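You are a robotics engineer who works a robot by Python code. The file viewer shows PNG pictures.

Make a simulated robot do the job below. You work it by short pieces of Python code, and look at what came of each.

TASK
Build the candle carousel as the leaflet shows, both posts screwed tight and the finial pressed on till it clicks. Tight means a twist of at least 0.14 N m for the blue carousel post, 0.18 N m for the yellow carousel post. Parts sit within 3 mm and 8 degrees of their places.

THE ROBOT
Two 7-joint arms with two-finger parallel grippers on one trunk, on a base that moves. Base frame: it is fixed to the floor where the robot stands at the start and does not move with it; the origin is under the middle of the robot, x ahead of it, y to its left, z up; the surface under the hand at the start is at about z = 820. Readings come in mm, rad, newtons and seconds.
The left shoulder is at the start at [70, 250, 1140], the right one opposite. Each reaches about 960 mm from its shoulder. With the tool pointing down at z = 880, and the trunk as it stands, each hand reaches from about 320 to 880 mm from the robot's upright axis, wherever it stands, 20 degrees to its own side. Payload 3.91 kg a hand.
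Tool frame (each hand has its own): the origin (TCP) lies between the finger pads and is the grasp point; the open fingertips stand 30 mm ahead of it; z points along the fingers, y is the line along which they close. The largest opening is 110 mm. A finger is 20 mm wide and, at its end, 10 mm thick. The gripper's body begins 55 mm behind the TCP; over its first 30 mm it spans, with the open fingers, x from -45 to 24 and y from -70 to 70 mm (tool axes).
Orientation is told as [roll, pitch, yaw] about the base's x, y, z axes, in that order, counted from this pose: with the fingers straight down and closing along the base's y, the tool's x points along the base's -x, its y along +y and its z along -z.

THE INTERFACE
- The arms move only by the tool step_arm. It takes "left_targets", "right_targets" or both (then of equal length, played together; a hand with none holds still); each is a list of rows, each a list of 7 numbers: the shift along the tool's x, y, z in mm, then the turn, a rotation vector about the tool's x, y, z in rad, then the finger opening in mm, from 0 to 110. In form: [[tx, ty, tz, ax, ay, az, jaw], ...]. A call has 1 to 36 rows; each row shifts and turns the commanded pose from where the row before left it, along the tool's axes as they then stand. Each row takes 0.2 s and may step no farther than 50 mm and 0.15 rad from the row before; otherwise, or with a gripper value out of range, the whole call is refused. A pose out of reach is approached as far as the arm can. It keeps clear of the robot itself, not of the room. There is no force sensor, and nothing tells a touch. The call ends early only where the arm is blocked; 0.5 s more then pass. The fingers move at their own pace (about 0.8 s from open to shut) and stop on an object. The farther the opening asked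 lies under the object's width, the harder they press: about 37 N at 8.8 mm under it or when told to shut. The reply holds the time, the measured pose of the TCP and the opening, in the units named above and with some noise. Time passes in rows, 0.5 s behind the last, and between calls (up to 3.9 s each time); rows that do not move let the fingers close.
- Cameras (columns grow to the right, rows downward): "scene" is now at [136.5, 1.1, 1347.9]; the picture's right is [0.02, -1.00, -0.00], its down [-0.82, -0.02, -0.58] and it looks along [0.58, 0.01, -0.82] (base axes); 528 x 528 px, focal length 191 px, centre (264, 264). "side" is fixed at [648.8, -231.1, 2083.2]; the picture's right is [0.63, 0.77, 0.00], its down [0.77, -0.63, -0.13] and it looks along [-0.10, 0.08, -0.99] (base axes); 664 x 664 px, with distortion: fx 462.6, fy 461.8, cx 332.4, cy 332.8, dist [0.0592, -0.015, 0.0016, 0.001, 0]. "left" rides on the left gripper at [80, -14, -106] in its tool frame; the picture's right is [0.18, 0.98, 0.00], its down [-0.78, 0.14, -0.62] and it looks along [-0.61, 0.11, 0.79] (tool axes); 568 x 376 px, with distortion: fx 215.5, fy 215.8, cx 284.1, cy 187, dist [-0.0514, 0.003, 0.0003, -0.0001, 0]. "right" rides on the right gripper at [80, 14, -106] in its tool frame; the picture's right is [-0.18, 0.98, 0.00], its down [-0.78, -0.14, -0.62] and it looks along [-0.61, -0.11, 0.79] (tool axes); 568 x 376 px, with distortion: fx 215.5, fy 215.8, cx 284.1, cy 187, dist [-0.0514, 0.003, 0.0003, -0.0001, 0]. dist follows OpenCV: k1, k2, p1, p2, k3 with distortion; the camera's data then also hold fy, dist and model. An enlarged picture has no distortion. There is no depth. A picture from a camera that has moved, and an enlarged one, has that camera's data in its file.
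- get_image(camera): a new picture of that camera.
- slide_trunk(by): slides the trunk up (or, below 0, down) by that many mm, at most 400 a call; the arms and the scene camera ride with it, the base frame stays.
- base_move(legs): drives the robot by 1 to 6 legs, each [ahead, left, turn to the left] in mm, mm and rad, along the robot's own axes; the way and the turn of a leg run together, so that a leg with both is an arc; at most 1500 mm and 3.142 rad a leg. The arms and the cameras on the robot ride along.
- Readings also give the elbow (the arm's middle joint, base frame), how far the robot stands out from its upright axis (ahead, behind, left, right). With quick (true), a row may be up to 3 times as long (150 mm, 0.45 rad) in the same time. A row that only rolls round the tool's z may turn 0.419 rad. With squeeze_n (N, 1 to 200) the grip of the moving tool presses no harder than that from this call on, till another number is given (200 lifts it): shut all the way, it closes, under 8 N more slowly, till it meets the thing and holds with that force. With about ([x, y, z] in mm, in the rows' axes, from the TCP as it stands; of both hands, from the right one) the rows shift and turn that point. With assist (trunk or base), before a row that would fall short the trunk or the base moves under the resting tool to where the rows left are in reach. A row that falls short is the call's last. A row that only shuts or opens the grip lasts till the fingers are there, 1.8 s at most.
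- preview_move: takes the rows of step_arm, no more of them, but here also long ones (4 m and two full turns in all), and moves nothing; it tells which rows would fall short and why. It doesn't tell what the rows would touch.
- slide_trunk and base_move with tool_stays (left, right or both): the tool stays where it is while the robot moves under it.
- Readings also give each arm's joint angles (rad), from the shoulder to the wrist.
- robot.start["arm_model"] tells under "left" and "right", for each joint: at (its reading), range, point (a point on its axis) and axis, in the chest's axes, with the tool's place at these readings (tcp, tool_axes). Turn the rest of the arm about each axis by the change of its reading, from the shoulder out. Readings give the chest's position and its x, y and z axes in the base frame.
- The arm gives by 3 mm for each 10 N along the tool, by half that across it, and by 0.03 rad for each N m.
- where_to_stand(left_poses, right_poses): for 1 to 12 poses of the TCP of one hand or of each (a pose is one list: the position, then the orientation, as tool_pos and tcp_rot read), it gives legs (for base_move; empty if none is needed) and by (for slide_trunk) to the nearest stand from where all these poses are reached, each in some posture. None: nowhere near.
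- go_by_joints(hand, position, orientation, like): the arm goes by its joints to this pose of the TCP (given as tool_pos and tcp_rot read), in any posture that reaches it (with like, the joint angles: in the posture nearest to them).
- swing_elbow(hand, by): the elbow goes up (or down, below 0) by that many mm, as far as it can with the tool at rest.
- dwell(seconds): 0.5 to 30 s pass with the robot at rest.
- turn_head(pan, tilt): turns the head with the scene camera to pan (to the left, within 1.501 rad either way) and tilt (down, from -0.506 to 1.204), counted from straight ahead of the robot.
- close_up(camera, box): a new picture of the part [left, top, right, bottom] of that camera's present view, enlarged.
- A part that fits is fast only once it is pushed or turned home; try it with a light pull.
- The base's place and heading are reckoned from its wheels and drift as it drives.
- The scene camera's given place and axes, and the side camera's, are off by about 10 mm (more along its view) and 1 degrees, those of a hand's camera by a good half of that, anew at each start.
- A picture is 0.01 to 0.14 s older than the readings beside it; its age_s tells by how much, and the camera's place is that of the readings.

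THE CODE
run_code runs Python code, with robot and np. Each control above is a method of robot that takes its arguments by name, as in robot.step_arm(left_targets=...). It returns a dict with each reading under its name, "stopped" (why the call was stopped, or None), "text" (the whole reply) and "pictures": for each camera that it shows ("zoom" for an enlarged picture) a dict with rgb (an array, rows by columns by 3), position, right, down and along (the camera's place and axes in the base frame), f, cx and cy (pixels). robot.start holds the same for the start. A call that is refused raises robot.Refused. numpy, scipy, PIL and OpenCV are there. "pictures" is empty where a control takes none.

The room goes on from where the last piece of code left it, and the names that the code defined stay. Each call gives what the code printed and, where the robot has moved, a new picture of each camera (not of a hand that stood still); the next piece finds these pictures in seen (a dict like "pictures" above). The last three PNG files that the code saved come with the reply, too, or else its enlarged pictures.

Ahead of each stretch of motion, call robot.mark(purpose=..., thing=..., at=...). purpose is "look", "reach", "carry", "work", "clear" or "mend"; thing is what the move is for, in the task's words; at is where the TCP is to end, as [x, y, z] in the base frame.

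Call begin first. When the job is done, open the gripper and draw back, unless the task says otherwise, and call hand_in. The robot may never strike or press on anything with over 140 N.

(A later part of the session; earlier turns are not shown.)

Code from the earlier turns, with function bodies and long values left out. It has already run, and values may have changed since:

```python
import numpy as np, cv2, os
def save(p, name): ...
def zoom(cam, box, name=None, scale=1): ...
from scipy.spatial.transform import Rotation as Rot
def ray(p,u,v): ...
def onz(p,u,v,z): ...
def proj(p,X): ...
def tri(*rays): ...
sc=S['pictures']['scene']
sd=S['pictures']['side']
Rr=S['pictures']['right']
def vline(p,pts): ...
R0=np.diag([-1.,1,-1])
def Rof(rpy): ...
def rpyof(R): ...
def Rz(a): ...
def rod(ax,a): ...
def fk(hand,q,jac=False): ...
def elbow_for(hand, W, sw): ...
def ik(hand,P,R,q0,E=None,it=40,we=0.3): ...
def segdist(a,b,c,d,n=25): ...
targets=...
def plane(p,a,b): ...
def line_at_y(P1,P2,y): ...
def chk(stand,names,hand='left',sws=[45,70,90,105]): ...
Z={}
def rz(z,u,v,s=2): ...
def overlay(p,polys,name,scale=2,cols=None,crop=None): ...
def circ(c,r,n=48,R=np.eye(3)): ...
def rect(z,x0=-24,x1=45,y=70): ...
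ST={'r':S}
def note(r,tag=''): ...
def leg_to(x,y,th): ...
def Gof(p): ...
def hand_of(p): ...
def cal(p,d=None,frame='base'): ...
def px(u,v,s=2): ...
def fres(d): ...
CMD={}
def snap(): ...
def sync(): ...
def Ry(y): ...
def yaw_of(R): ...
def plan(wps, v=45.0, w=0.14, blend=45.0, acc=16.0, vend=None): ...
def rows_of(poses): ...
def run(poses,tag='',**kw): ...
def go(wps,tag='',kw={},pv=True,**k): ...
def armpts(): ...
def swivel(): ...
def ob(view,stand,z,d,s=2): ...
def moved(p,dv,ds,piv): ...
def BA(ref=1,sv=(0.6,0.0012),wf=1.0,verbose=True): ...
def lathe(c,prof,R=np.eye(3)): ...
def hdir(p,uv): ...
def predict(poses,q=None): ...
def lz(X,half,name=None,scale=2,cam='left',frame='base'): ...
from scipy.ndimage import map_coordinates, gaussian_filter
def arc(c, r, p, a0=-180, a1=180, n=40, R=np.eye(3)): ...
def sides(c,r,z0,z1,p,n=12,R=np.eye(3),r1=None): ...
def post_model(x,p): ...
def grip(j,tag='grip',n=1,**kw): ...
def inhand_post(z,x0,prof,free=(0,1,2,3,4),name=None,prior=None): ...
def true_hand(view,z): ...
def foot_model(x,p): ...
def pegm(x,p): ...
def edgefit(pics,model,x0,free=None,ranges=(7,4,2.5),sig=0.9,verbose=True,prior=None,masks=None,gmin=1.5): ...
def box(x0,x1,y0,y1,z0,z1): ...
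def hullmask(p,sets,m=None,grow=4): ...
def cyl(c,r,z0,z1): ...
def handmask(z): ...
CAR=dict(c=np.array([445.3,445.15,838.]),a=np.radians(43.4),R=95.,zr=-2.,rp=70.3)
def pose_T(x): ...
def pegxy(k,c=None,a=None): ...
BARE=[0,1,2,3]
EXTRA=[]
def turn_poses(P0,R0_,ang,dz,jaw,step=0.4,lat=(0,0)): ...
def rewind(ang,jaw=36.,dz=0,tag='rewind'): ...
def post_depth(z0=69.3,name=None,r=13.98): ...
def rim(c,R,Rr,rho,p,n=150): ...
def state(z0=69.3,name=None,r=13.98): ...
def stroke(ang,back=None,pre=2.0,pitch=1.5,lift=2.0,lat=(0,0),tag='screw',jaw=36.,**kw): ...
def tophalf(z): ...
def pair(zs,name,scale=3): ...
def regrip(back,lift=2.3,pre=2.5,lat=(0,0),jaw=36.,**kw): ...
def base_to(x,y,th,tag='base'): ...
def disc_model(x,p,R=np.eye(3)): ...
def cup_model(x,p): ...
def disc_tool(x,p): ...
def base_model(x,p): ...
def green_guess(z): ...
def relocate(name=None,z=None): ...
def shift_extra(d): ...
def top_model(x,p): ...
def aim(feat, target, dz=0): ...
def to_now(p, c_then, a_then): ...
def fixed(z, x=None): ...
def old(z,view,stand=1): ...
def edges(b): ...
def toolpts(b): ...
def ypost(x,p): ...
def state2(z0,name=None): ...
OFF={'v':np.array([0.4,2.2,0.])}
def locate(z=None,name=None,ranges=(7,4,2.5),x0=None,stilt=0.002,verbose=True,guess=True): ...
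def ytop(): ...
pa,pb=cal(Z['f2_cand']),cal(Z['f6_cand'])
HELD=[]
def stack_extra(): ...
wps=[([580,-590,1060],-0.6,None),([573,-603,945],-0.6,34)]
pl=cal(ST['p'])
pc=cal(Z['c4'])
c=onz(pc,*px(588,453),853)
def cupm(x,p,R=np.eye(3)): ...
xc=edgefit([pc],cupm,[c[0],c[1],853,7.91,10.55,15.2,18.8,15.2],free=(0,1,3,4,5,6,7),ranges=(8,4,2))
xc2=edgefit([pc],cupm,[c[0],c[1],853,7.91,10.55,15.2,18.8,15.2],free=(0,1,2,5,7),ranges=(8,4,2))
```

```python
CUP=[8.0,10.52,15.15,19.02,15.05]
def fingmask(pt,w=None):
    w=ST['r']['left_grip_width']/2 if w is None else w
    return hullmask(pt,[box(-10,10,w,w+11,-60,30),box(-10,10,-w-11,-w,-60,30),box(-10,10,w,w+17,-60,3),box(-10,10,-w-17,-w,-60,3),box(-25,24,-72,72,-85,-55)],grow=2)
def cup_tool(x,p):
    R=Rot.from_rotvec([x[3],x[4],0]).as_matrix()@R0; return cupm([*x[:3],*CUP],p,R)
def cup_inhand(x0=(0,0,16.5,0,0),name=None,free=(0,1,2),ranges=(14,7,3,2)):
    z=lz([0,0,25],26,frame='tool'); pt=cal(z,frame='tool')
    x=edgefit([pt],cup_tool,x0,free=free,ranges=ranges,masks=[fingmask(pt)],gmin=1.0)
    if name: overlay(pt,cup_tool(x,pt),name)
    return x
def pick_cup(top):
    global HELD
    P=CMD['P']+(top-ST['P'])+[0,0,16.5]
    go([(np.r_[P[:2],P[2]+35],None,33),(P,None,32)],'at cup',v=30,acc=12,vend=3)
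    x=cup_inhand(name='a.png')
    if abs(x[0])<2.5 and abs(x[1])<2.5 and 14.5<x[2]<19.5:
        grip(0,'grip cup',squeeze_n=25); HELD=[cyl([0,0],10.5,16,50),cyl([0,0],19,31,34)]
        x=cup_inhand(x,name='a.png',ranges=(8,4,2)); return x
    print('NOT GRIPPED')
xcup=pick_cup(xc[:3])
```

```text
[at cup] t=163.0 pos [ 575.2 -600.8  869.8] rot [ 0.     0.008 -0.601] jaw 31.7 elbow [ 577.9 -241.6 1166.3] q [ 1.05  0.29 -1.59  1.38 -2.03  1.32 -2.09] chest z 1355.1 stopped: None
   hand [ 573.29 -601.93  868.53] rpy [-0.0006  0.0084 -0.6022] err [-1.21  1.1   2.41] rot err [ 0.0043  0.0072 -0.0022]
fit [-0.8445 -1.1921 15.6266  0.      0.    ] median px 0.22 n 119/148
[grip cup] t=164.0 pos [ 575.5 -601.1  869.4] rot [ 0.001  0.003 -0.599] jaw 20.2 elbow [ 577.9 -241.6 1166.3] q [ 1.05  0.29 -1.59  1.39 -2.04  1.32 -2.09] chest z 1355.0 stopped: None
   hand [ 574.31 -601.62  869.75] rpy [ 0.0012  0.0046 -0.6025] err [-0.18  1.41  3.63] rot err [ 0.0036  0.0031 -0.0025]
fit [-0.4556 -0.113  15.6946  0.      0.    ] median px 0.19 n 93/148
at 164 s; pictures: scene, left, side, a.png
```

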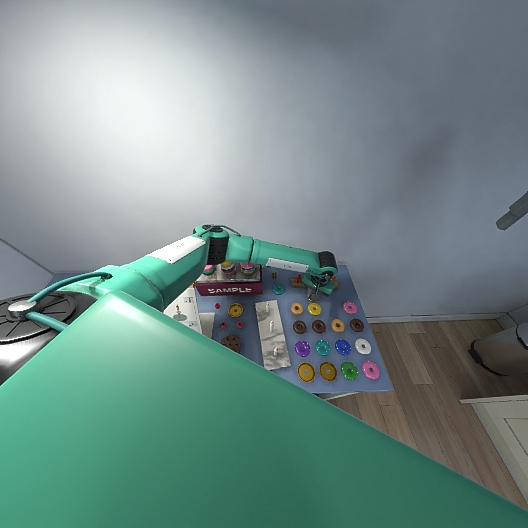

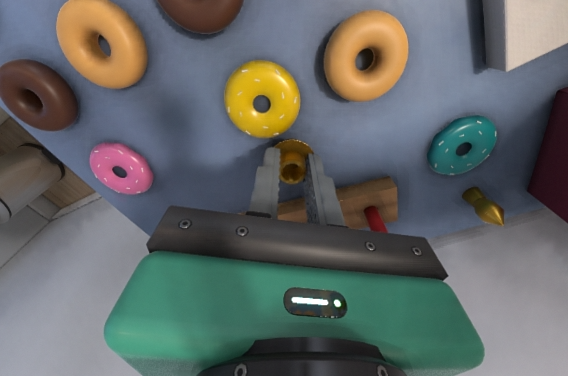

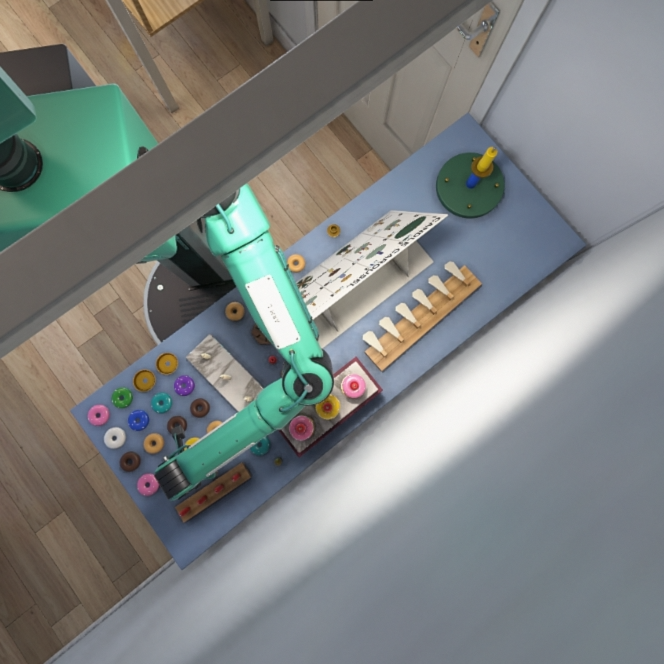

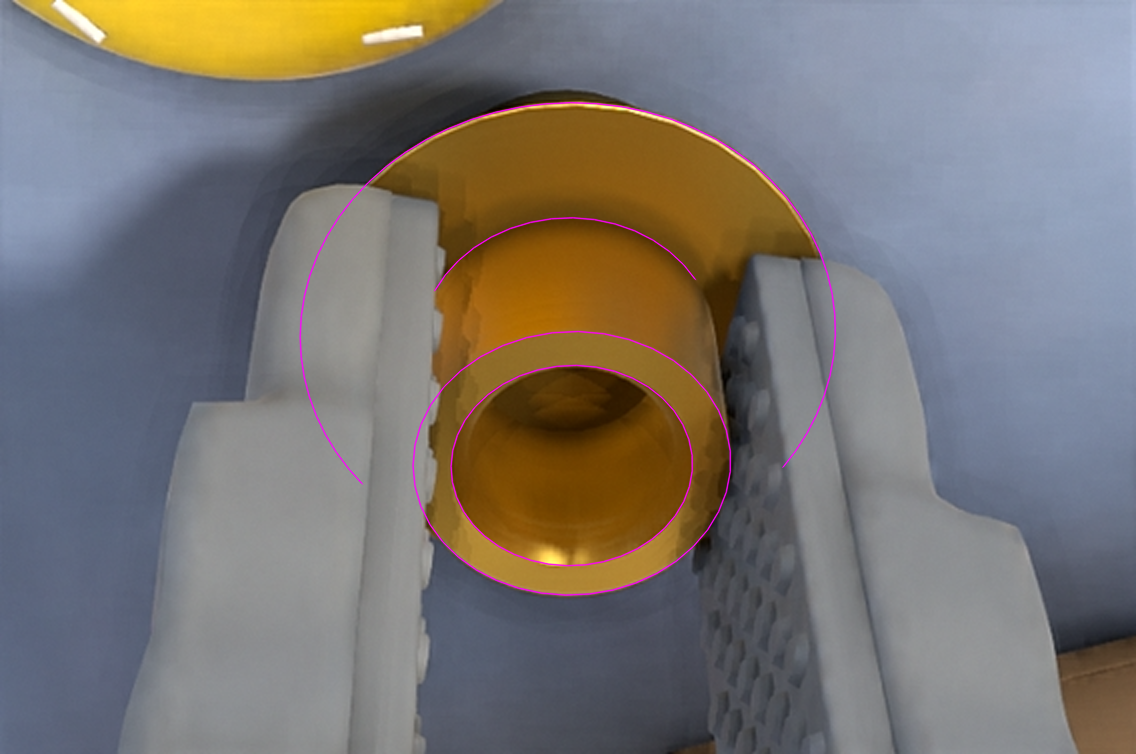

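```python
Z['g3_fin']=lz([690,-450,838],30,'a.png')
targets.update({'cup1':(304,61,870),'cup1hi':(304,61,950),'cup2':(304,-153,870),'cup3':(296,-210,870),'cupHi':(300,-100,980),'peg43':(498,495,888),'peg133':(399,498,888),'peg313':(495,396,888),'peg223':(396,399,888),'pegHi':(498,495,1130)})
for st in [(0,-200,0,215),(-20,-170,0,215),(-10,-190,-5,215)]:
    chk(st,['cup1','cup1hi','cup2','cup3','cupHi','peg43','peg133','peg313','pegHi'],sws=[70,90,105])
```

```text
stand (0, -200, 0, 215) shoulder [  70.6   50.5 1355.5]
  cup1 D=376 70:(1.1,0.95,j6 1.0,cl 205,Ey 375 Ez 1254) 90:(0.6,1.02,j6 1.2,cl 205,Ey 391 Ez 1183) 105:(0.2,0.95,j6 1.4,cl 205,Ey 377 Ez 1129)
  cup1hi D=317 70:(1.4,1.01,j6 1.1,cl 208,Ey 388 Ez 1310) 90:(0.8,1.09,j6 1.3,cl 208,Ey 406 Ez 1223) 105:(0.3,1.02,j6 1.5,cl 208,Ey 391 Ez 1156)
  cup2 D=428 70:(1.3,0.16,j6 1.0,cl 145,Ey 112 Ez 1268) 90:(1.1,0.32,j6 1.2,cl 136,Ey 176 Ez 1189) 105:(0.9,0.40,j6 1.4,cl 150,Ey 206 Ez 1129)
  cup3 D=453 70:(1.4,-0.02,j6 1.0,cl 146,Ey 44 Ez 1271) 90:(1.1,0.15,j6 1.2,cl 124,Ey 109 Ez 1191) 105:(1.0,0.23,j6 1.4,cl 124,Ey 141 Ez 1130)
  cupHi D=331 70:(1.5,0.37,j6 1.1,cl 208,Ey 195 Ez 1341) 90:(1.2,0.52,j6 1.4,cl 186,Ey 249 Ez 1243) 105:(1.0,0.57,j6 1.6,cl 179,Ey 266 Ez 1168)
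  peg43 D=676 70:(0.9,1.20,j6 1.0,cl 266,Ey 423 Ez 1267) 90:(0.6,1.13,j6 1.2,cl 265,Ey 412 Ez 1209) 105:(0.4,1.03,j6 1.3,cl 262,Ey 393 Ez 1166)
  peg133 D=620 70:(0.3,1.37,j6 1.0,cl 295,Ey 442 Ez 1278) 90:(-0.1,1.19,j6 1.2,cl 295,Ey 422 Ez 1208) 105:(-0.1,1.05,j6 1.4,cl 295,Ey 396 Ez 1155)
  peg313 D=613 70:(1.0,1.22,j6 1.0,cl 172,Ey 426 Ez 1279) 90:(0.5,1.14,j6 1.2,cl 172,Ey 414 Ez 1208) 105:(0.3,1.02,j6 1.4,cl 172,Ey 391 Ez 1154)
  pegHi D=617 70:(2.3,1.33,j6 1.3,cl 354,Ey 439 Ez 1415) 90:(1.3,1.41,j6 1.5,cl 354,Ey 445 Ez 1336) 105:(0.7,1.32,j6 1.7,cl 350,Ey 438 Ez 1277)
stand (-20, -170, 0, 215) shoulder [  50.6   80.5 1355.5]
  cup1 D=389 70:(1.2,0.82,j6 1.0,cl 202,Ey 373 Ez 1259) 90:(0.8,0.92,j6 1.2,cl 205,Ey 399 Ez 1185) 105:(0.4,0.90,j6 1.4,cl 205,Ey 393 Ez 1129)
  cup1hi D=333 70:(1.4,0.87,j6 1.1,cl 208,Ey 387 Ez 1315) 90:(0.9,0.98,j6 1.3,cl 208,Ey 413 Ez 1225) 105:(0.5,0.95,j6 1.5,cl 208,Ey 406 Ez 1156)
  cup2 D=453 70:(1.4,0.10,j6 1.0,cl 153,Ey 118 Ez 1271) 90:(1.1,0.25,j6 1.2,cl 144,Ey 179 Ez 1191) 105:(0.9,0.32,j6 1.4,cl 156,Ey 207 Ez 1130)
  cup3 D=481 70:(1.4,-0.06,j6 1.0,cl 156,Ey 54 Ez 1274) 90:(1.2,0.09,j6 1.2,cl 136,Ey 114 Ez 1193) 105:(1.0,0.16,j6 1.4,cl 137,Ey 144 Ez 1131)
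  cupHi D=359 70:(1.5,0.30,j6 1.1,cl 212,Ey 197 Ez 1345) 90:(1.3,0.44,j6 1.4,cl 190,Ey 249 Ez 1246) 105:(1.0,0.48,j6 1.6,cl 178,Ey 266 Ez 1170)
  peg43 D=670 70:(1.0,1.16,j6 1.0,cl 269,Ey 448 Ez 1268) 90:(0.6,1.10,j6 1.2,cl 269,Ey 438 Ez 1209) 105:(0.5,1.01,j6 1.3,cl 267,Ey 419 Ez 1164)
  peg133 D=610 70:(0.5,1.36,j6 1.0,cl 295,Ey 471 Ez 1279) 90:(0.0,1.19,j6 1.2,cl 295,Ey 452 Ez 1208) 105:(-0.0,1.04,j6 1.4,cl 295,Ey 426 Ez 1153)
  peg313 D=611 70:(1.1,1.17,j6 1.0,cl 172,Ey 448 Ez 1279) 90:(0.6,1.11,j6 1.2,cl 172,Ey 439 Ez 1208) 105:(0.4,1.00,j6 1.4,cl 172,Ey 416 Ez 1154)
  pegHi D=610 70:(2.2,1.29,j6 1.3,cl 354,Ey 465 Ez 1416) 90:(1.3,1.37,j6 1.5,cl 354,Ey 472 Ez 1336) 105:(0.8,1.28,j6 1.7,cl 352,Ey 464 Ez 1275)
stand (-10, -190, -5, 215) shoulder [  82.16   53.39 1355.5 ]
  cup1 D=369 70:(1.1,1.02,j6 1.0,cl 204,Ey 377 Ez 1251) 90:(0.5,1.07,j6 1.2,cl 205,Ey 394 Ez 1182) 105:(0.1,0.97,j6 1.4,cl 205,Ey 380 Ez 1130)
  cup1hi D=309 70:(1.3,1.09,j6 1.1,cl 208,Ey 391 Ez 1307) 90:(0.6,1.15,j6 1.3,cl 208,Ey 409 Ez 1221) 105:(0.2,1.04,j6 1.5,cl 208,Ey 395 Ez 1156)
  cup2 D=423 70:(1.3,0.22,j6 1.0,cl 139,Ey 105 Ez 1267) 90:(1.1,0.38,j6 1.2,cl 126,Ey 172 Ez 1188) 105:(0.9,0.45,j6 1.4,cl 136,Ey 203 Ez 1129)
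  cup3 D=449 70:(1.4,0.04,j6 1.0,cl 141,Ey 37 Ez 1271) 90:(1.1,0.20,j6 1.2,cl 116,Ey 103 Ez 1190) 105:(0.9,0.28,j6 1.4,cl 112,Ey 138 Ez 1129)
  cupHi D=324 70:(1.5,0.43,j6 1.1,cl 204,Ey 188 Ez 1340) 90:(1.2,0.58,j6 1.4,cl 177,Ey 244 Ez 1242) 105:(1.0,0.63,j6 1.6,cl 165,Ey 264 Ez 1168)
  peg43 D=667 70:(0.7,1.29,j6 1.0,cl 267,Ey 430 Ez 1269) 90:(0.3,1.18,j6 1.2,cl 266,Ey 418 Ez 1209) 105:(0.2,1.06,j6 1.3,cl 263,Ey 398 Ez 1164)
  peg133 D=612 70:(-0.3,1.37,j6 1.0,cl 295,Ey 446 Ez 1279) 90:(-0.4,1.17,j6 1.2,cl 295,Ey 425 Ez 1208) 105:(-0.3,1.02,j6 1.4,cl 295,Ey 398 Ez 1154)
  peg313 D=604 70:(0.8,1.31,j6 1.0,cl 172,Ey 432 Ez 1280) 90:(0.2,1.18,j6 1.2,cl 172,Ey 419 Ez 1207) 105:(0.1,1.04,j6 1.4,cl 172,Ey 395 Ez 1152)
  pegHi D=607 70:(2.7,1.40,j6 1.3,cl 354,Ey 444 Ez 1417) 90:(0.6,1.51,j6 1.5,cl 354,Ey 450 Ez 1336) 105:(0.2,1.36,j6 1.7,cl 350,Ey 442 Ez 1275)
at 164 s; pictures: a.png
```

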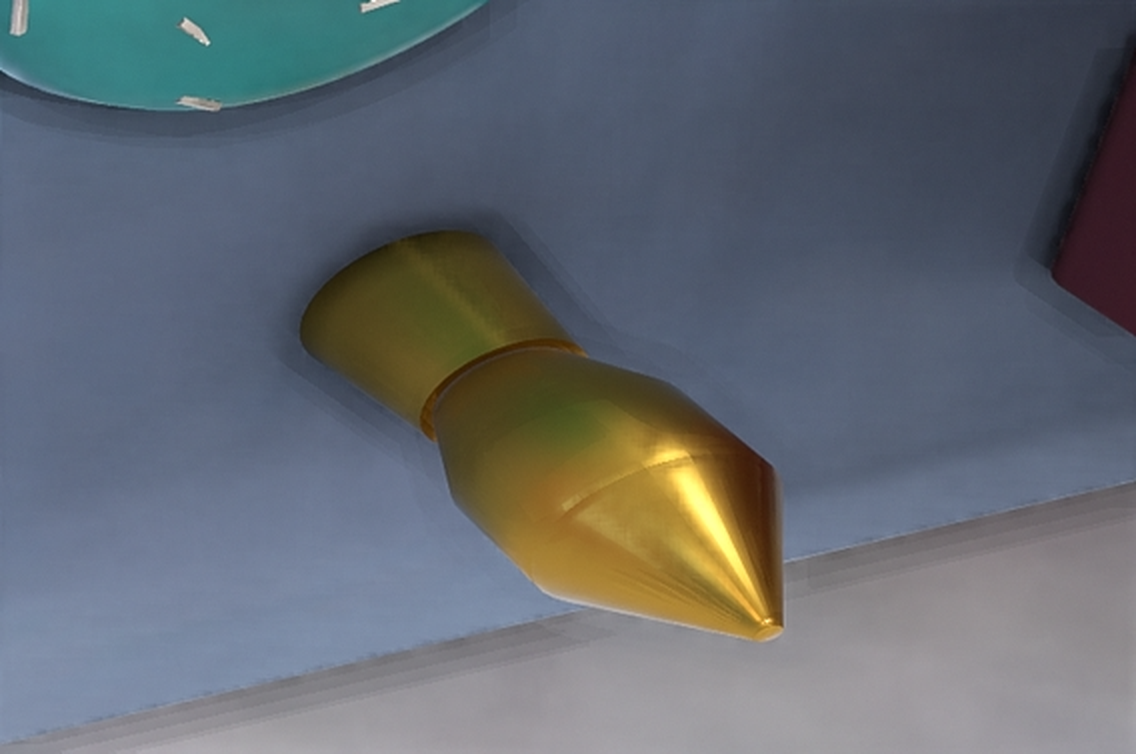

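```python
robot.mark(purpose="carry", thing="candle cup", at=[396,399,886])
r=go([(CMD['P']+[0,0,130],None,None),([595,-560,1195],-0.55,None)],'lift cup')
r=base_to(0,-185,np.radians(3))
def outward(k,d): 
    a=CAR['a']+k*np.pi/2; return pegxy(k)+d*np.array([np.cos(a),np.sin(a),0])
T=outward(2,22); yw=np.radians(81)
wps=[([420,270,1195],1.0,None),([T[0],T[1],1090],yw,None),([T[0],T[1],985],yw,None)]
print(CMD['P'],yaw_of(CMD['R'])); predict(plan(wps))
r=go(wps,'hover peg')
print(swivel())
OFF['v']=np.zeros(3)
Th,Rt=relocate('a.png')
```

```text
[lift cup] t=166.5 pos [ 598.7 -557.3 1197. ] rot [-0.003  0.006 -0.55 ] jaw 20.1 elbow [ 639.5 -193.8 1326.2] q [ 1.48  0.48 -1.37  1.75 -1.62  1.74 -1.94] chest z 1354.7 stopped: None
   hand [ 596.41 -557.94 1197.36] rpy [-0.0024  0.0089 -0.5491] err [1.41 2.06 2.36] rot err [0.0026 0.0088 0.0009]
[base] t=168.8 pos [ 564.9  -86.5 1197.9] rot [-0.001  0.005 -0.021] jaw 20.1 elbow [ 417.1  248.1 1329.3] q [ 1.48  0.48 -1.37  1.75 -1.62  1.74 -1.94] chest z 1355.7 stopped: None
   robot [-3.1, -183.2, 0.031]
   cmd carried [ 559.95  -93.63 1195.  ] -0.0220 measured [ 563.19  -87.72 1197.94] [-0.0032  0.0064 -0.0211]
[ 563.19  -87.72 1195.  ] -0.021116970759592374
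predict: end q [ 1.08  1.58 -1.59  1.89 -1.74  1.09 -1.41] err 0.0 elbow [  63.03  469.14 1347.62] leaflet clearance end 222 min 222 q7 range -1.91 -1.41
[hover peg] t=173.4 pos [376.7 383.1 988.9] rot [0.004 0.005 1.411] jaw 20.1 elbow [  55.6  467.1 1351. ] q [ 0.98  1.59 -1.48  1.91 -1.73  1.1  -1.41] chest z 1355.8 stopped: None
   hand [378.33 383.67 988.45] rpy [0.0038 0.0038 1.41  ] err [-1.3  -0.38  3.45] rot err [-0.0032  0.0043 -0.0037]
(np.float64(70.96979437331174), np.float64(227.23359179486923))
carousel now [437.74 443.47 838.  ] moved [-9.11 -3.82  0.  ] angle 45.43
fit [438.0526 443.6339 840.395    0.0054  -0.0094   0.7881  95.07     2.6   ] median px 0.66 n 166/282
  true hand [379.69 384.04 986.93] rpy [0.0122 0.0107 1.4148]  minus cmd [ 0.07 -0.02  1.93] tilt [-0.0087  0.0137  0.0011]
at 173 s; pictures: scene, right, left, side, a.png
```

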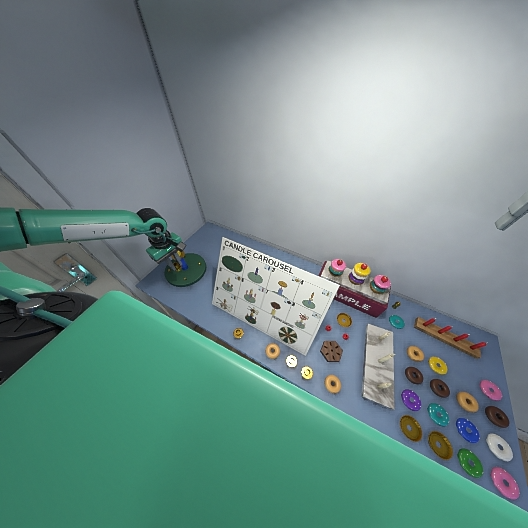

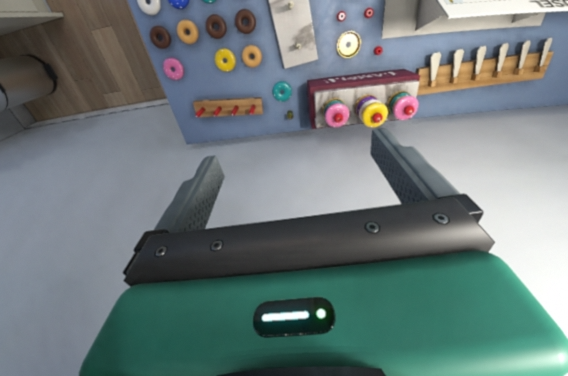

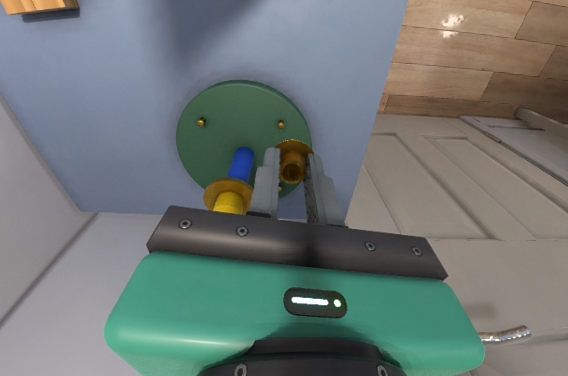

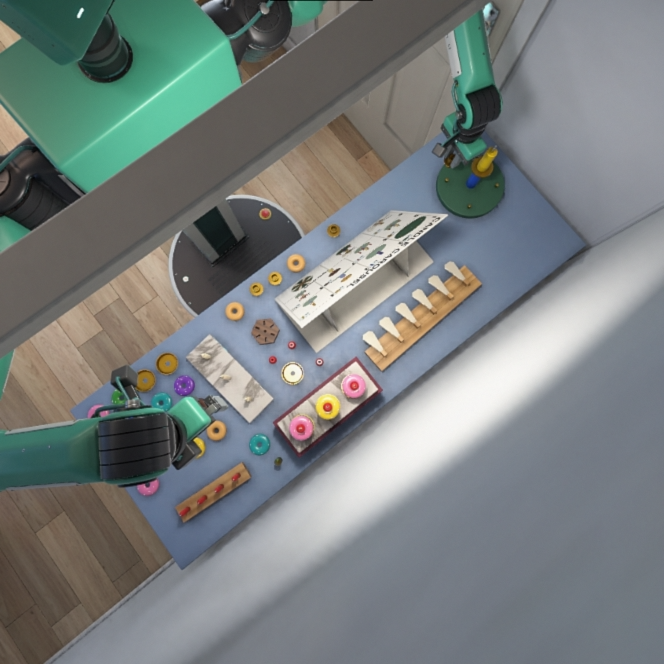

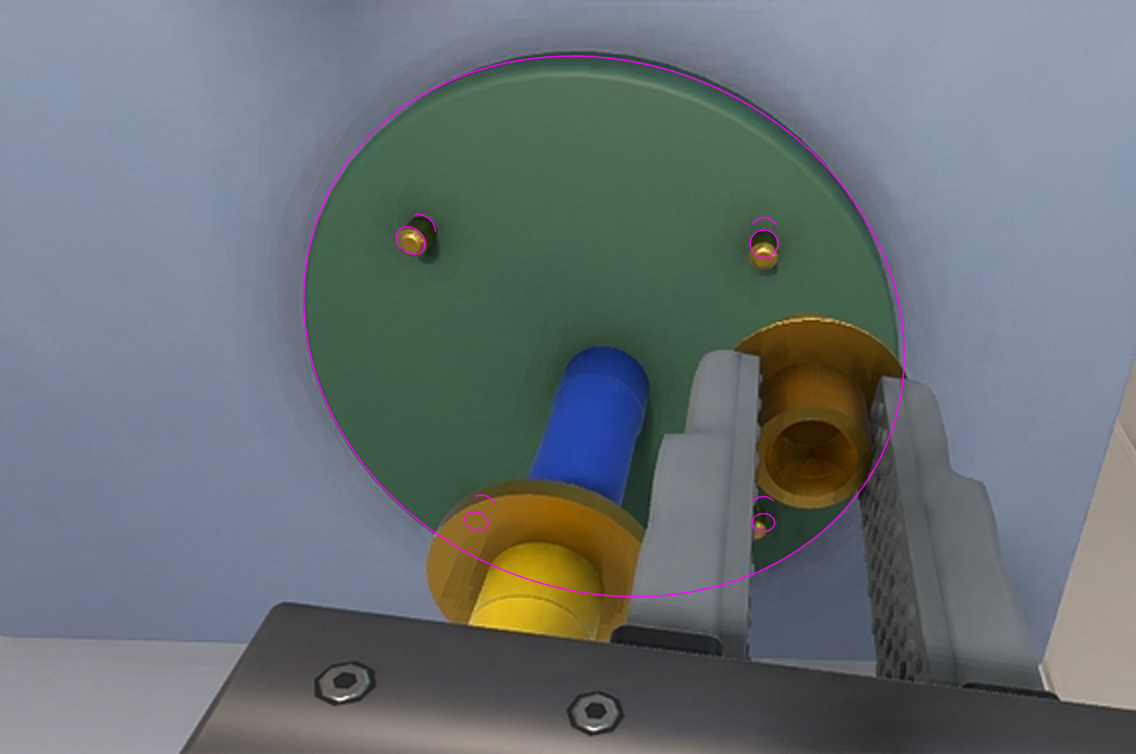

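```python
def rim(c,R,Rr,rho,p,n=150,keep=None):
    cam=R.T@(p['position']-c); a=np.linspace(0,2*np.pi,n); e=np.stack([np.cos(a),np.sin(a),0*a],1)
    u=(Rr-rho)-e@cam; w=-rho-cam[2]; D=np.hypot(u,w); psi=np.arctan2(w,u)+np.arccos(np.clip(-rho/D,-1,1))
    if keep is not None: return psi>0.02
    psi=np.clip(psi,0,np.pi/2)
    return c+(e*(Rr-rho+rho*np.cos(psi))[:,None]+np.outer(-rho+rho*np.sin(psi),[0,0,1]))@R.T
CUPS=[]; CANDLES=[]; FAN=[]
def feats(R,c,p,grp):
    if grp==0:
        out=[rim(c,R,CAR['R'],CAR['zr'],p)]
        for k in BARE:
            q=c+R@np.array([CAR['rp']*np.cos(k*np.pi/2),CAR['rp']*np.sin(k*np.pi/2),0])
            out+=[circ(q+R@[0,0,10.0],3.95,24,R),arc(q,3.95,p,-60,60,8,R)]
        return out
    if grp==1: return [arc(c,13.97,p,-75,75,30,R),*sides(c,13.97,2,16,p,6,R),*sides(c,13.03,26,80,p,12,R)]
    if grp==2: return [circ(c+R@[0,0,97.9],28.1,50,R)]
    if grp==3:
        out=[]
        for k in CUPS:
            q=c+R@np.array([CAR['rp']*np.cos(k*np.pi/2),CAR['rp']*np.sin(k*np.pi/2),0])
            out+=[arc(q+R@[0,0,CUPH-15.15],19.02,p,-115,115,20,R)]
        return out
    if grp==4: return [arc(c+R@[0,0,97.9],13.97,p,-70,70,20,R),*sides(c,13.03,125,168,p,12,R)]
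CUPH=32.5
def scene_masks(z,p,R,c):
    hm=handmask(z); W=lambda P:c+P@R.T; O=np.zeros(2)
    blue=[W(cyl(O,14,0,92))]; disc=[W(cyl(O,28.5,91,98.5))]; yel=[W(cyl(O,14,98,174)),W(cyl(O,3,174,202))]
    pk=lambda k:CAR['rp']*np.array([np.cos(k*np.pi/2),np.sin(k*np.pi/2)])
    cups=[W(s) for k in CUPS for s in (cyl(pk(k),11,0,33),cyl(pk(k),19.3,15,18))]; cands=[W(cyl(pk(k),7.2,33,98)) for k in CANDLES]
    fan=[c+(s-CAR['c'])@(R@Rz(-CAR['a'])).T for s in FAN]
    M=lambda s,g=3:hullmask(p,s,hm.copy(),grow=g)
    m0=M(blue+disc+yel+cups+cands+fan)
    bad=proj(p,rim(c,R,CAR['R'],CAR['zr'],p))[~rim(c,R,CAR['R'],CAR['zr'],p,keep=1)]
    for u,v in bad: cv2.circle(m0,(int(round(u)),int(round(v))),7,1,-1)
    return {0:m0,1:M(disc+yel+cups+cands+fan),2:M(yel+cands+fan),3:M(blue+disc+yel+cands+fan),4:M(cands+fan)}
def locate(z=None,name=None,search=3,ranges=(4,2.5,1.8),verbose=True,syaw=0.004,groups=None,guess=True):
    if z is None: z=lz(np.r_[CAR['c'][:2],860],118)
    p=cal(z); T,Rh=hand_of(z)
    dy=Rot.from_matrix(Rh@CMD['R'].T).as_rotvec()[2]; Ta=CMD['P']+OFF['v']; Ta[2]=T[2]-1.2
    x=np.array([*(T+Rz(dy)@(CAR['c']-Ta)),0,0,CAR['a']+dy]); a0=x[5]
    groups=groups or ([0,1,2,4]+([3] if CUPS else []))
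    im=gaussian_filter(z['rgb'].astype(float),(1,1,0)); gx=np.gradient(im,axis=1); gy=np.gradient(im,axis=0)
    R,c=pose_T(x); ms=scene_masks(z,p,R,c); hm=handmask(z)
    PP=np.concatenate([P for g in groups for P in feats(R,c,p,g)]); t=np.concatenate([np.gradient(proj(p,P),axis=0) for g in groups for P in feats(R,c,p,g)]); t/=np.linalg.norm(t,axis=1)[:,None]+1e-9
    vis=[]
    for g in groups:
        uv=np.clip(np.round(proj(p,np.concatenate(feats(R,c,p,g)))).astype(int),0,[im.shape[1]-1,im.shape[0]-1]); vis.append((ms[g][uv[:,1],uv[:,0]]==0)|(hm[uv[:,1],uv[:,0]]>0))
    vis=np.concatenate(vis); PP,t=PP[vis],t[vis]
    def score(d):
        uv=np.round(proj(p,PP+d)).astype(int); ok=(uv[:,0]>=0)&(uv[:,1]>=0)&(uv[:,0]<im.shape[1])&(uv[:,1]<im.shape[0]); u,v=uv[ok].T
        g=np.linalg.norm(-gx[v,u]*t[ok,1:2]+gy[v,u]*t[ok,0:1],axis=1); return (np.minimum(g,8)*(hm[v,u]==0)).sum()
    st=0.75; rg=np.arange(-search,search+.01,st)
    best=max((score(np.array([dx,dy_,0])),dx,dy_) for dx in rg for dy_ in rg); x[:2]+=best[1:]
    best=max((score(np.array([best[1]+dx,best[2]+dy_,dz])),dx,dy_,dz) for dx in(-1.5,-.75,0,.75,1.5) for dy_ in(-1.5,-.75,0,.75,1.5) for dz in(-3,-1.5,0,1.5,3)); x[:3]+=best[1:]
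    R,c=pose_T(x); ms=scene_masks(z,p,R,c); ps=[dict(p,grp=g) for g in groups]
    mod=lambda x,q:feats(*pose_T(x),q,q['grp'])
    x=edgefit(ps,mod,x,masks=[ms[g] for g in groups],ranges=ranges,verbose=False,prior=lambda x:[0.5*x[3]/0.0015,0.5*x[4]/0.0015,0.5*(x[2]-839.2)/1.2,0.5*(x[5]-a0)/syaw])
    if name: overlay(p,[P for q in ps for P in mod(x,q)],name)
    R,c=pose_T(x); Rn=Rz(CAR['a']); Th=CAR['c']+Rn@R.T@(T-c); Rt=Rn@R.T@Rh
    ST['Th'],ST['Rt'],ST['xbase']=Th,Rt,x; OFF['v']=np.r_[(Th-CMD['P'])[:2],0]
    if verbose: print('  true hand',Th,' minus cmd',Th-CMD['P'],'rot-cmd',np.array2string(Rot.from_matrix(Rt@CMD['R'].T).as_rotvec(),precision=4),'| fit z %.2f tilt %.4f %.4f'%(x[2],x[3],x[4]))
    return Th,Rt
def relocate(name=None,search=18):
    z=lz(np.r_[CAR['c'][:2],860],125); old=CAR['c'].copy(); OFF['v']=np.zeros(3)
    locate(z,search=search,verbose=False,syaw=0.02,ranges=(6,4,2.5))
    dyaw=Rot.from_matrix(CMD['R']@ST['Rt'].T).as_rotvec()[2]; c1=CMD['P']+Rz(dyaw)@(CAR['c']-ST['Th']); c1[2]=838
    for i in range(len(FAN)): FAN[i]=c1+(FAN[i]-CAR['c'])@Rz(dyaw).T
    CAR['c']=c1; CAR['a']+=dyaw; OFF['v']=np.zeros(3)
    print('carousel now',CAR['c'],'moved',CAR['c']-old,'angle %.2f'%np.degrees(CAR['a']))
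    return locate(name=name)
CAR['a']=np.radians(43.2); CAR['c']=np.array([440.,445,838])
Th,Rt=relocate('a.png')
xcup=cup_inhand(xcup,'b.png',ranges=(5,3,2)); xcup5=cup_inhand(xcup,free=range(5),ranges=(3,2))
```

```text
carousel now [440.77 446.96 838.  ] moved [0.77 1.96 0.  ] angle 43.64
  true hand [379.58 384.18 986.69]  minus cmd [-0.04  0.13  1.69] rot-cmd [-0.0004  0.0034 -0.0015] | fit z 839.52 tilt -0.0028 0.0009
fit [-1.3247  0.0943 16.8765  0.      0.    ] median px 0.27 n 92/148
fit [-1.1971  0.0496 16.8202 -0.0096 -0.0152] median px 0.25 n 91/148
at 173 s; pictures: a.png, b.png
```

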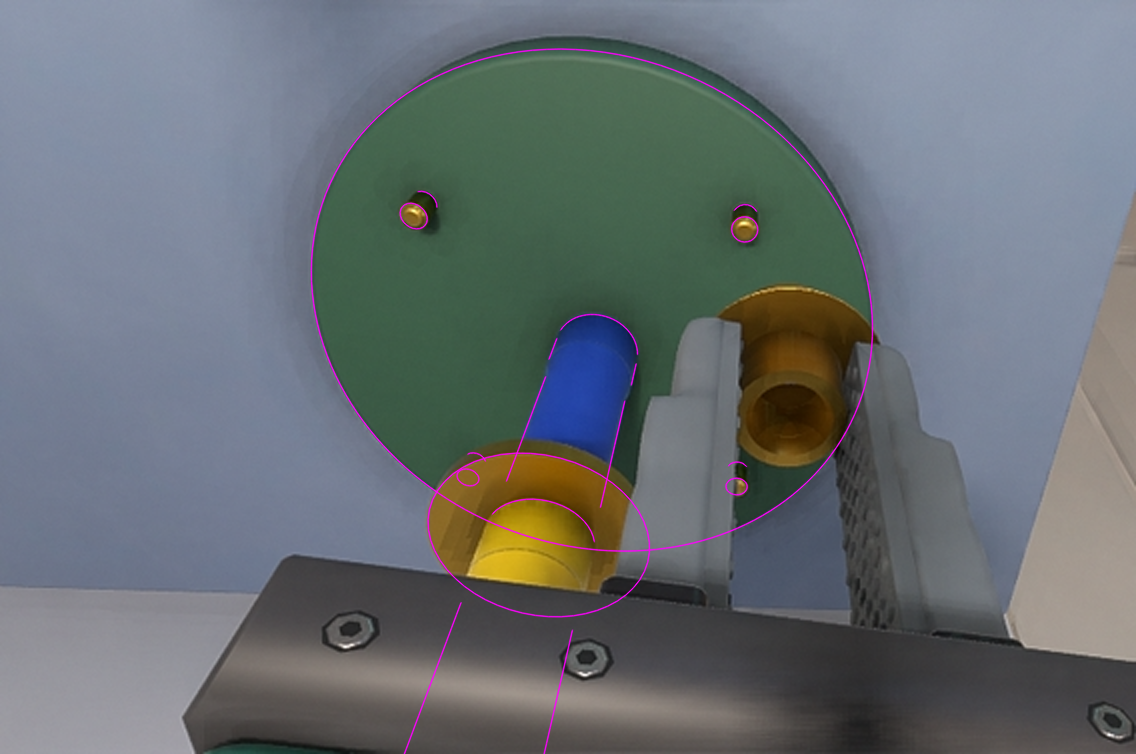

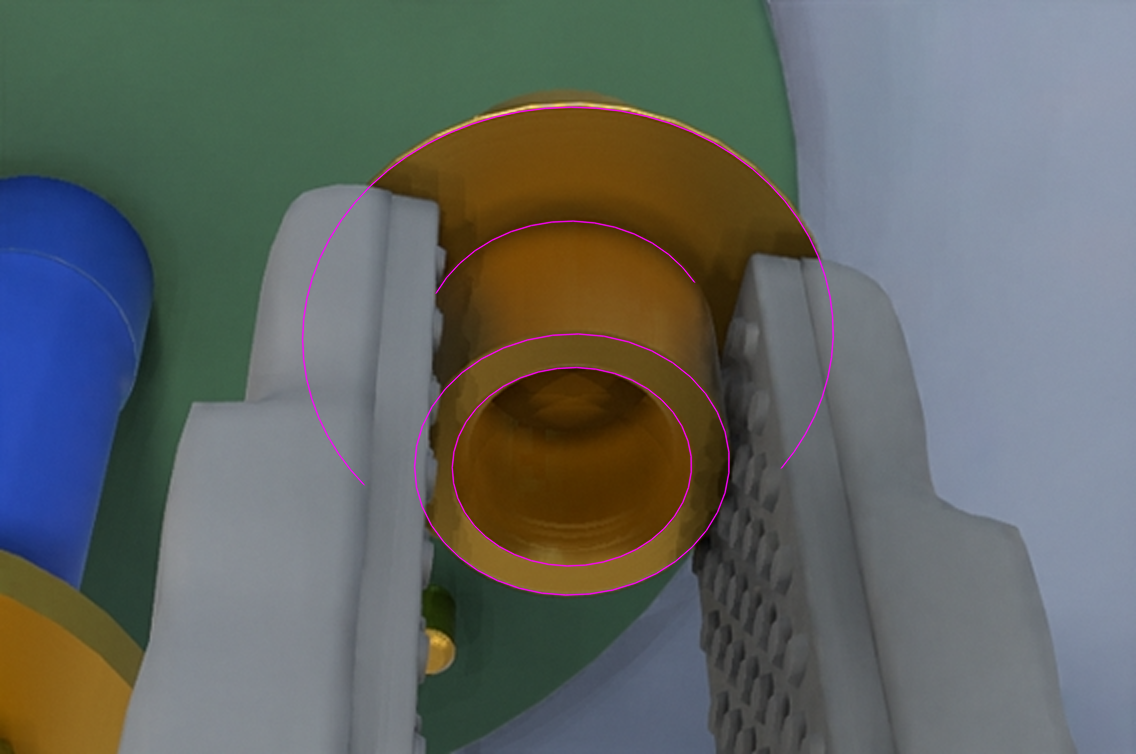

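```python
CB=np.array([-0.7,0,48.6])
def approach(feat,target,gap=4,high=30,tag='over',**k):
    P=aim(feat,target,gap); k=dict(dict(v=30,acc=11,vend=2.5,blend=20),**k)
    go([(np.r_[P[:2],min(P[2]+high,CMD['P'][2]-2)],None,None),(P,None,None)],tag,**k)
def offset(feat,target): 
    o=ST['Th']+ST['Rt']@feat-target; print('  feature minus target',o); return o
tg=pegxy(2)+[0,0,11]
approach(CB,tg)
locate(name='a.png'); o=offset(CB,tg)
```

```text
[over] t=174.9 pos [389.2 395.3 903.1] rot [0.006 0.005 1.411] jaw 20.1 elbow [ 101.1  466.7 1319.4] q [ 1.03  1.46 -1.7   1.73 -1.76  0.93 -1.43] chest z 1354.9 stopped: None
   hand [387.92 395.93 903.59] rpy [0.0053 0.0035 1.412 ] err [-2.08 -1.71  3.69] rot err [-0.0026  0.0058 -0.0018]
  true hand [390.34 396.79 901.79]  minus cmd [ 0.35 -0.85  1.88] rot-cmd [-0.0023  0.0054 -0.0042] | fit z 839.77 tilt -0.0003 0.0004
  feature minus target [ 0.3  -1.07  4.19]
at 175 s; pictures: scene, left, side, a.png
```

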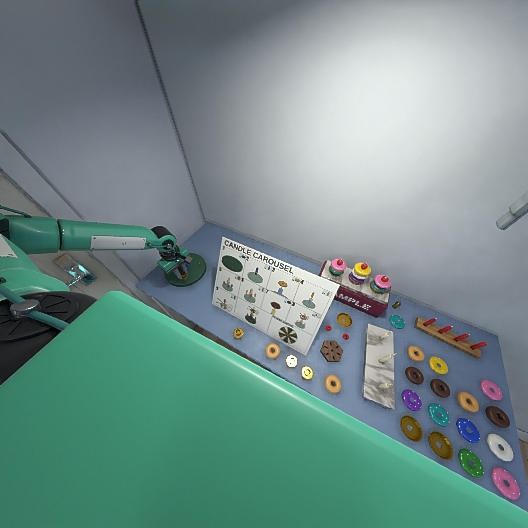

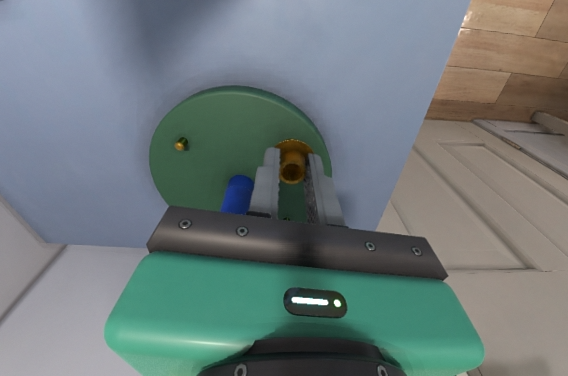

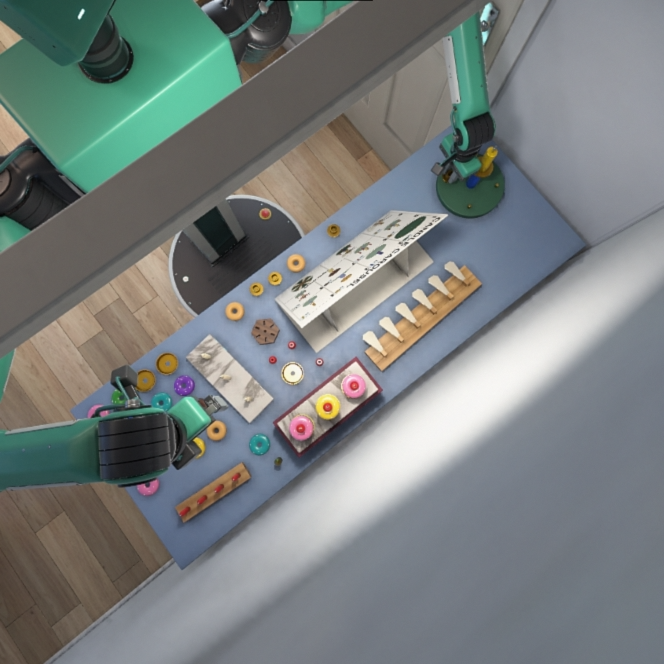

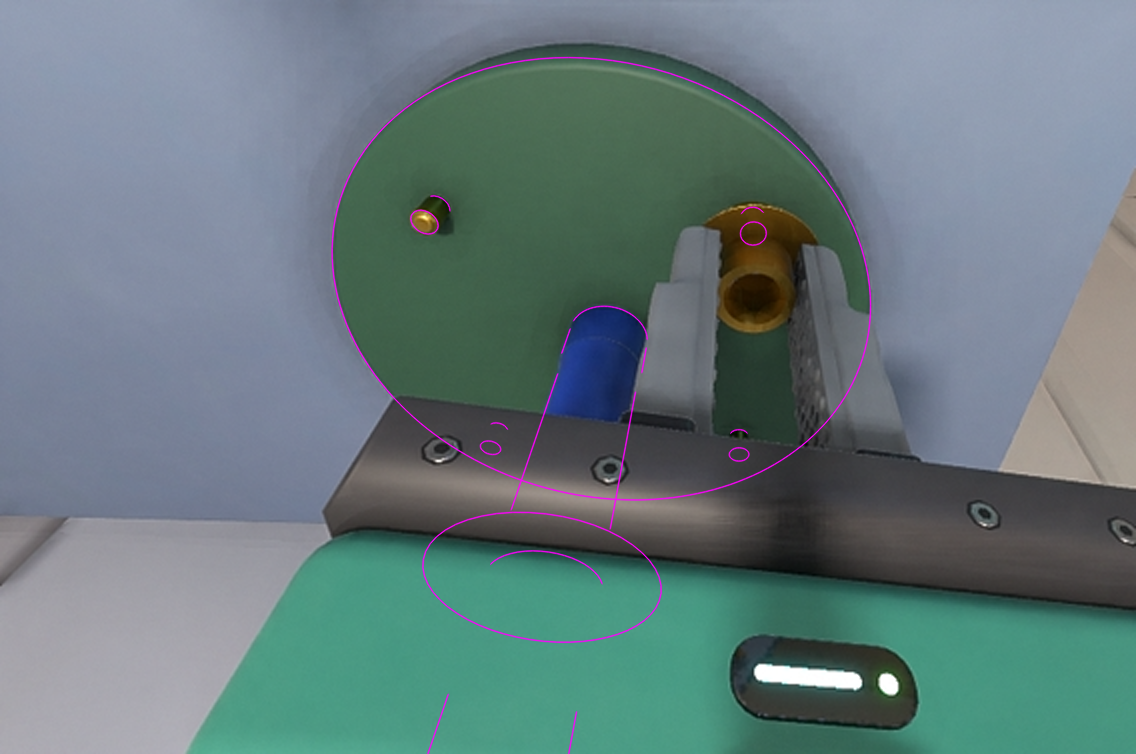

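```python
def handmask(z):
    w=ST['r']['left_grip_width']/2
    return hullmask(cal(z,frame='tool'),[box(-10,10,w,w+11,-60,30),box(-10,10,-w-11,-w,-60,30),box(-10,10,w,w+17,-60,3),box(-10,10,-w-17,-w,-60,3),box(-25,24,-72,72,-100,-55)]+HELD)
def insert(o,depth,press=0,k=0.85,tag='insert',step=4.5):
    P=CMD['P']-k*np.r_[o[:2],0]; R=CMD['R']; g=o[2]; tot=g+depth+press
    zs=[max(g-3,0.3),g-0.5,g+2.5]
    while zs[-1]+step<tot-1: zs.append(zs[-1]+step)
    zs.append(tot)
    return run([(P+[0,0,-z],R,CMD['jaw']) for z in zs],tag)
free_dz=(ST['Th']-CMD['P'])[2]
r=insert(o,11,4)
locate(name='a.png'); offset(CB,pegxy(2)); print('press mm',(ST['Th']-CMD['P'])[2]-free_dz)
x=cup_inhand(xcup,'b.png',ranges=(8,4,2))
```

```text
[insert] t=176.3 pos [388.6 396.8 888.2] rot [ 0.004 -0.001  1.415] jaw 20.1 elbow [ 109.   463.1 1311.8] q [ 1.    1.44 -1.7   1.7  -1.77  0.9  -1.43] chest z 1354.6 stopped: None
   hand [387.62 396.46 888.27] rpy [0.0024 0.0009 1.4113] err [-2.12 -2.09  7.55] rot err [-0.0005  0.0025 -0.0024]
  true hand [389.76 397.77 887.45]  minus cmd [ 0.02 -0.77  6.73] rot-cmd [ 0.      0.0019 -0.0034] | fit z 838.76 tilt -0.0005 0.0006
  feature minus target [-0.12  0.03  0.85]
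press mm 4.849513000267166
fit [-0.4863 -0.0824 15.6998  0.      0.    ] median px 0.20 n 93/148
at 176 s; pictures: scene, left, side, a.png, b.png
```

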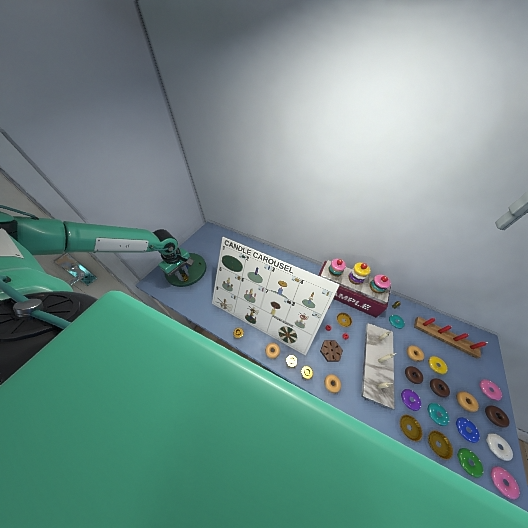

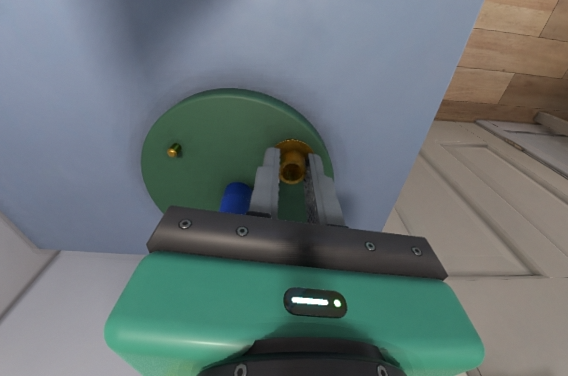

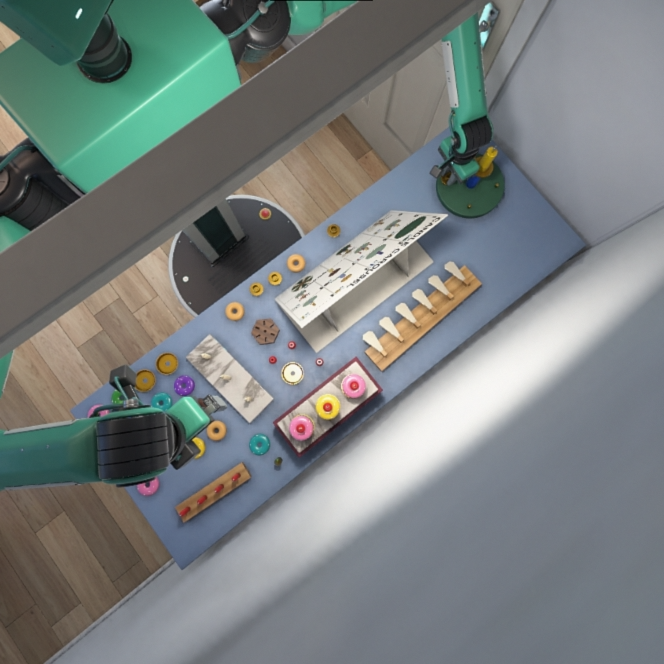

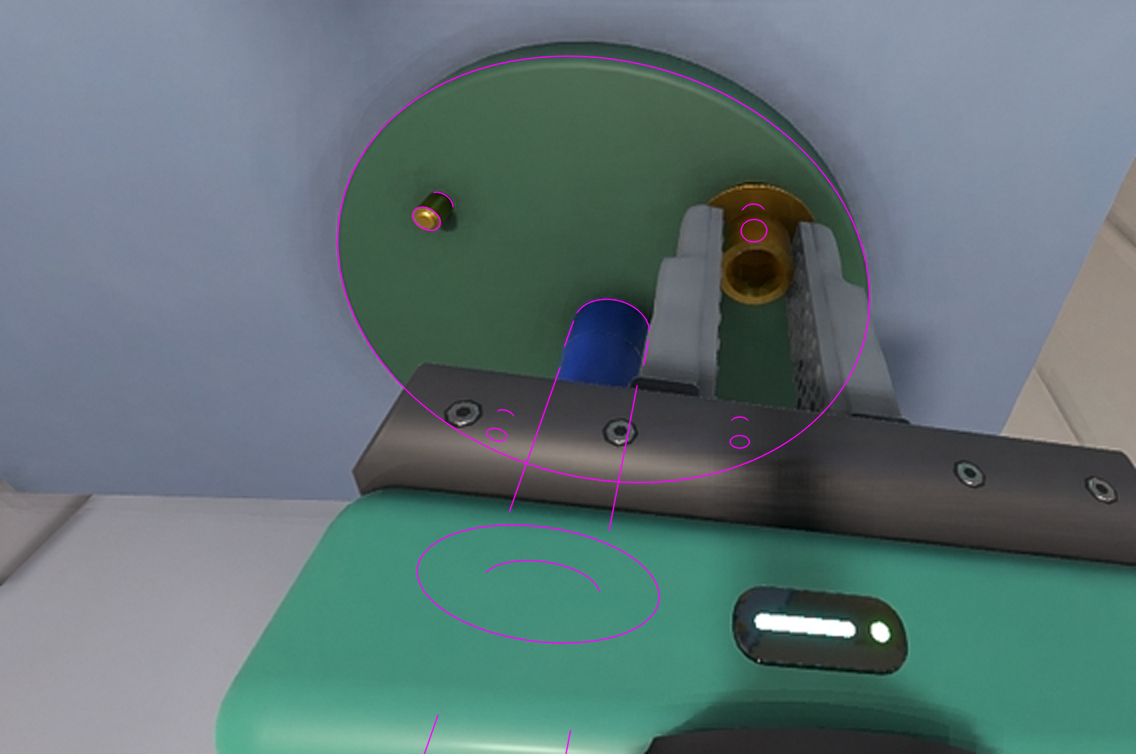

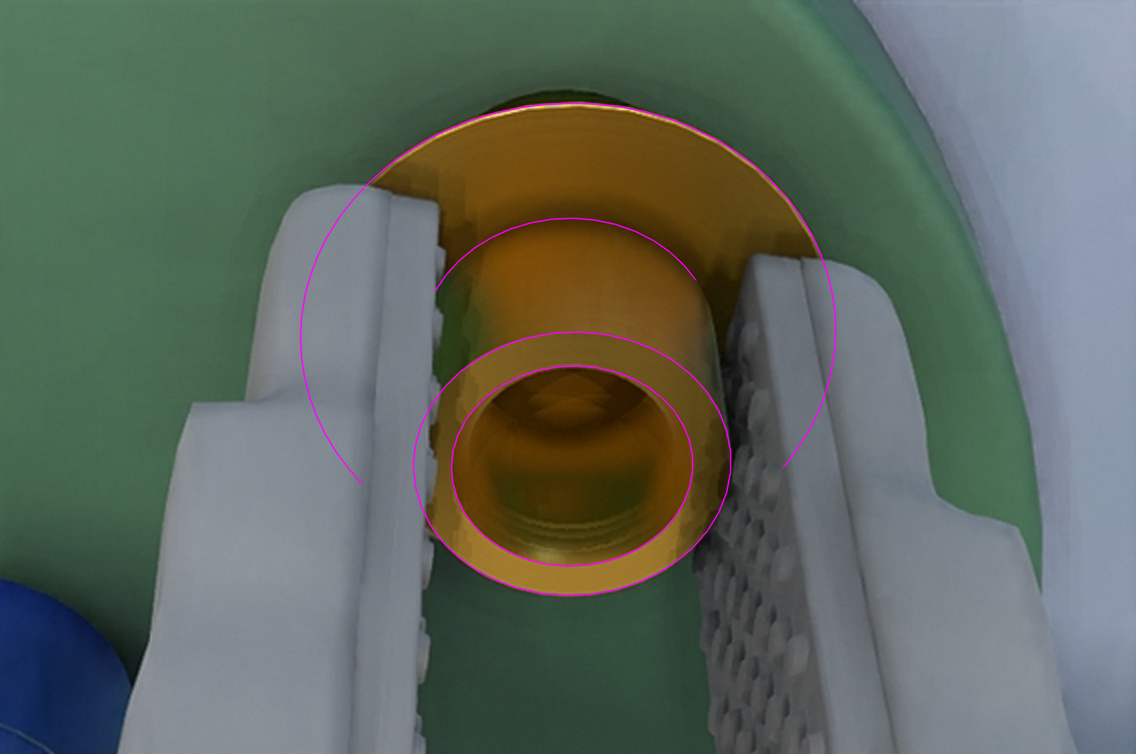

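```python
robot.mark(purpose="work", thing="candle cup", at=[390,398,888])
P=CMD['P'].copy(); R=CMD['R']; z_seat=ST['Th'][2]
r=run([(P+[0,0,3.5],R,0.),(P+[0,0,6.6],R,0.)],'light pull')
locate(); offset(CB,pegxy(2)); print('rise',ST['Th'][2]-z_seat,'load mm',(ST['Th']-CMD['P'])[2]-free_dz)
```

```text
[light pull] t=177.2 pos [389.3 397.5 890.2] rot [0.004 0.003 1.412] jaw 20.1 elbow [ 105.2  463.  1311.1] q [ 1.    1.45 -1.7   1.71 -1.76  0.9  -1.43] chest z 1354.5 stopped: None
   hand [388.28 397.02 890.81] rpy [0.0033 0.0043 1.4098] err [-1.46 -1.53  3.49] rot err [-0.0037  0.004  -0.0039]
  true hand [390.03 398.31 889.  ]  minus cmd [ 0.29 -0.23  1.68] rot-cmd [-0.0032  0.0037 -0.0051] | fit z 839.77 tilt -0.0005 0.0002
  feature minus target [0.07 0.41 2.4 ]
rise 1.5510533321813682 load mm -0.19943366755148872
at 177 s; pictures: scene, side, 365_zoom.png
```

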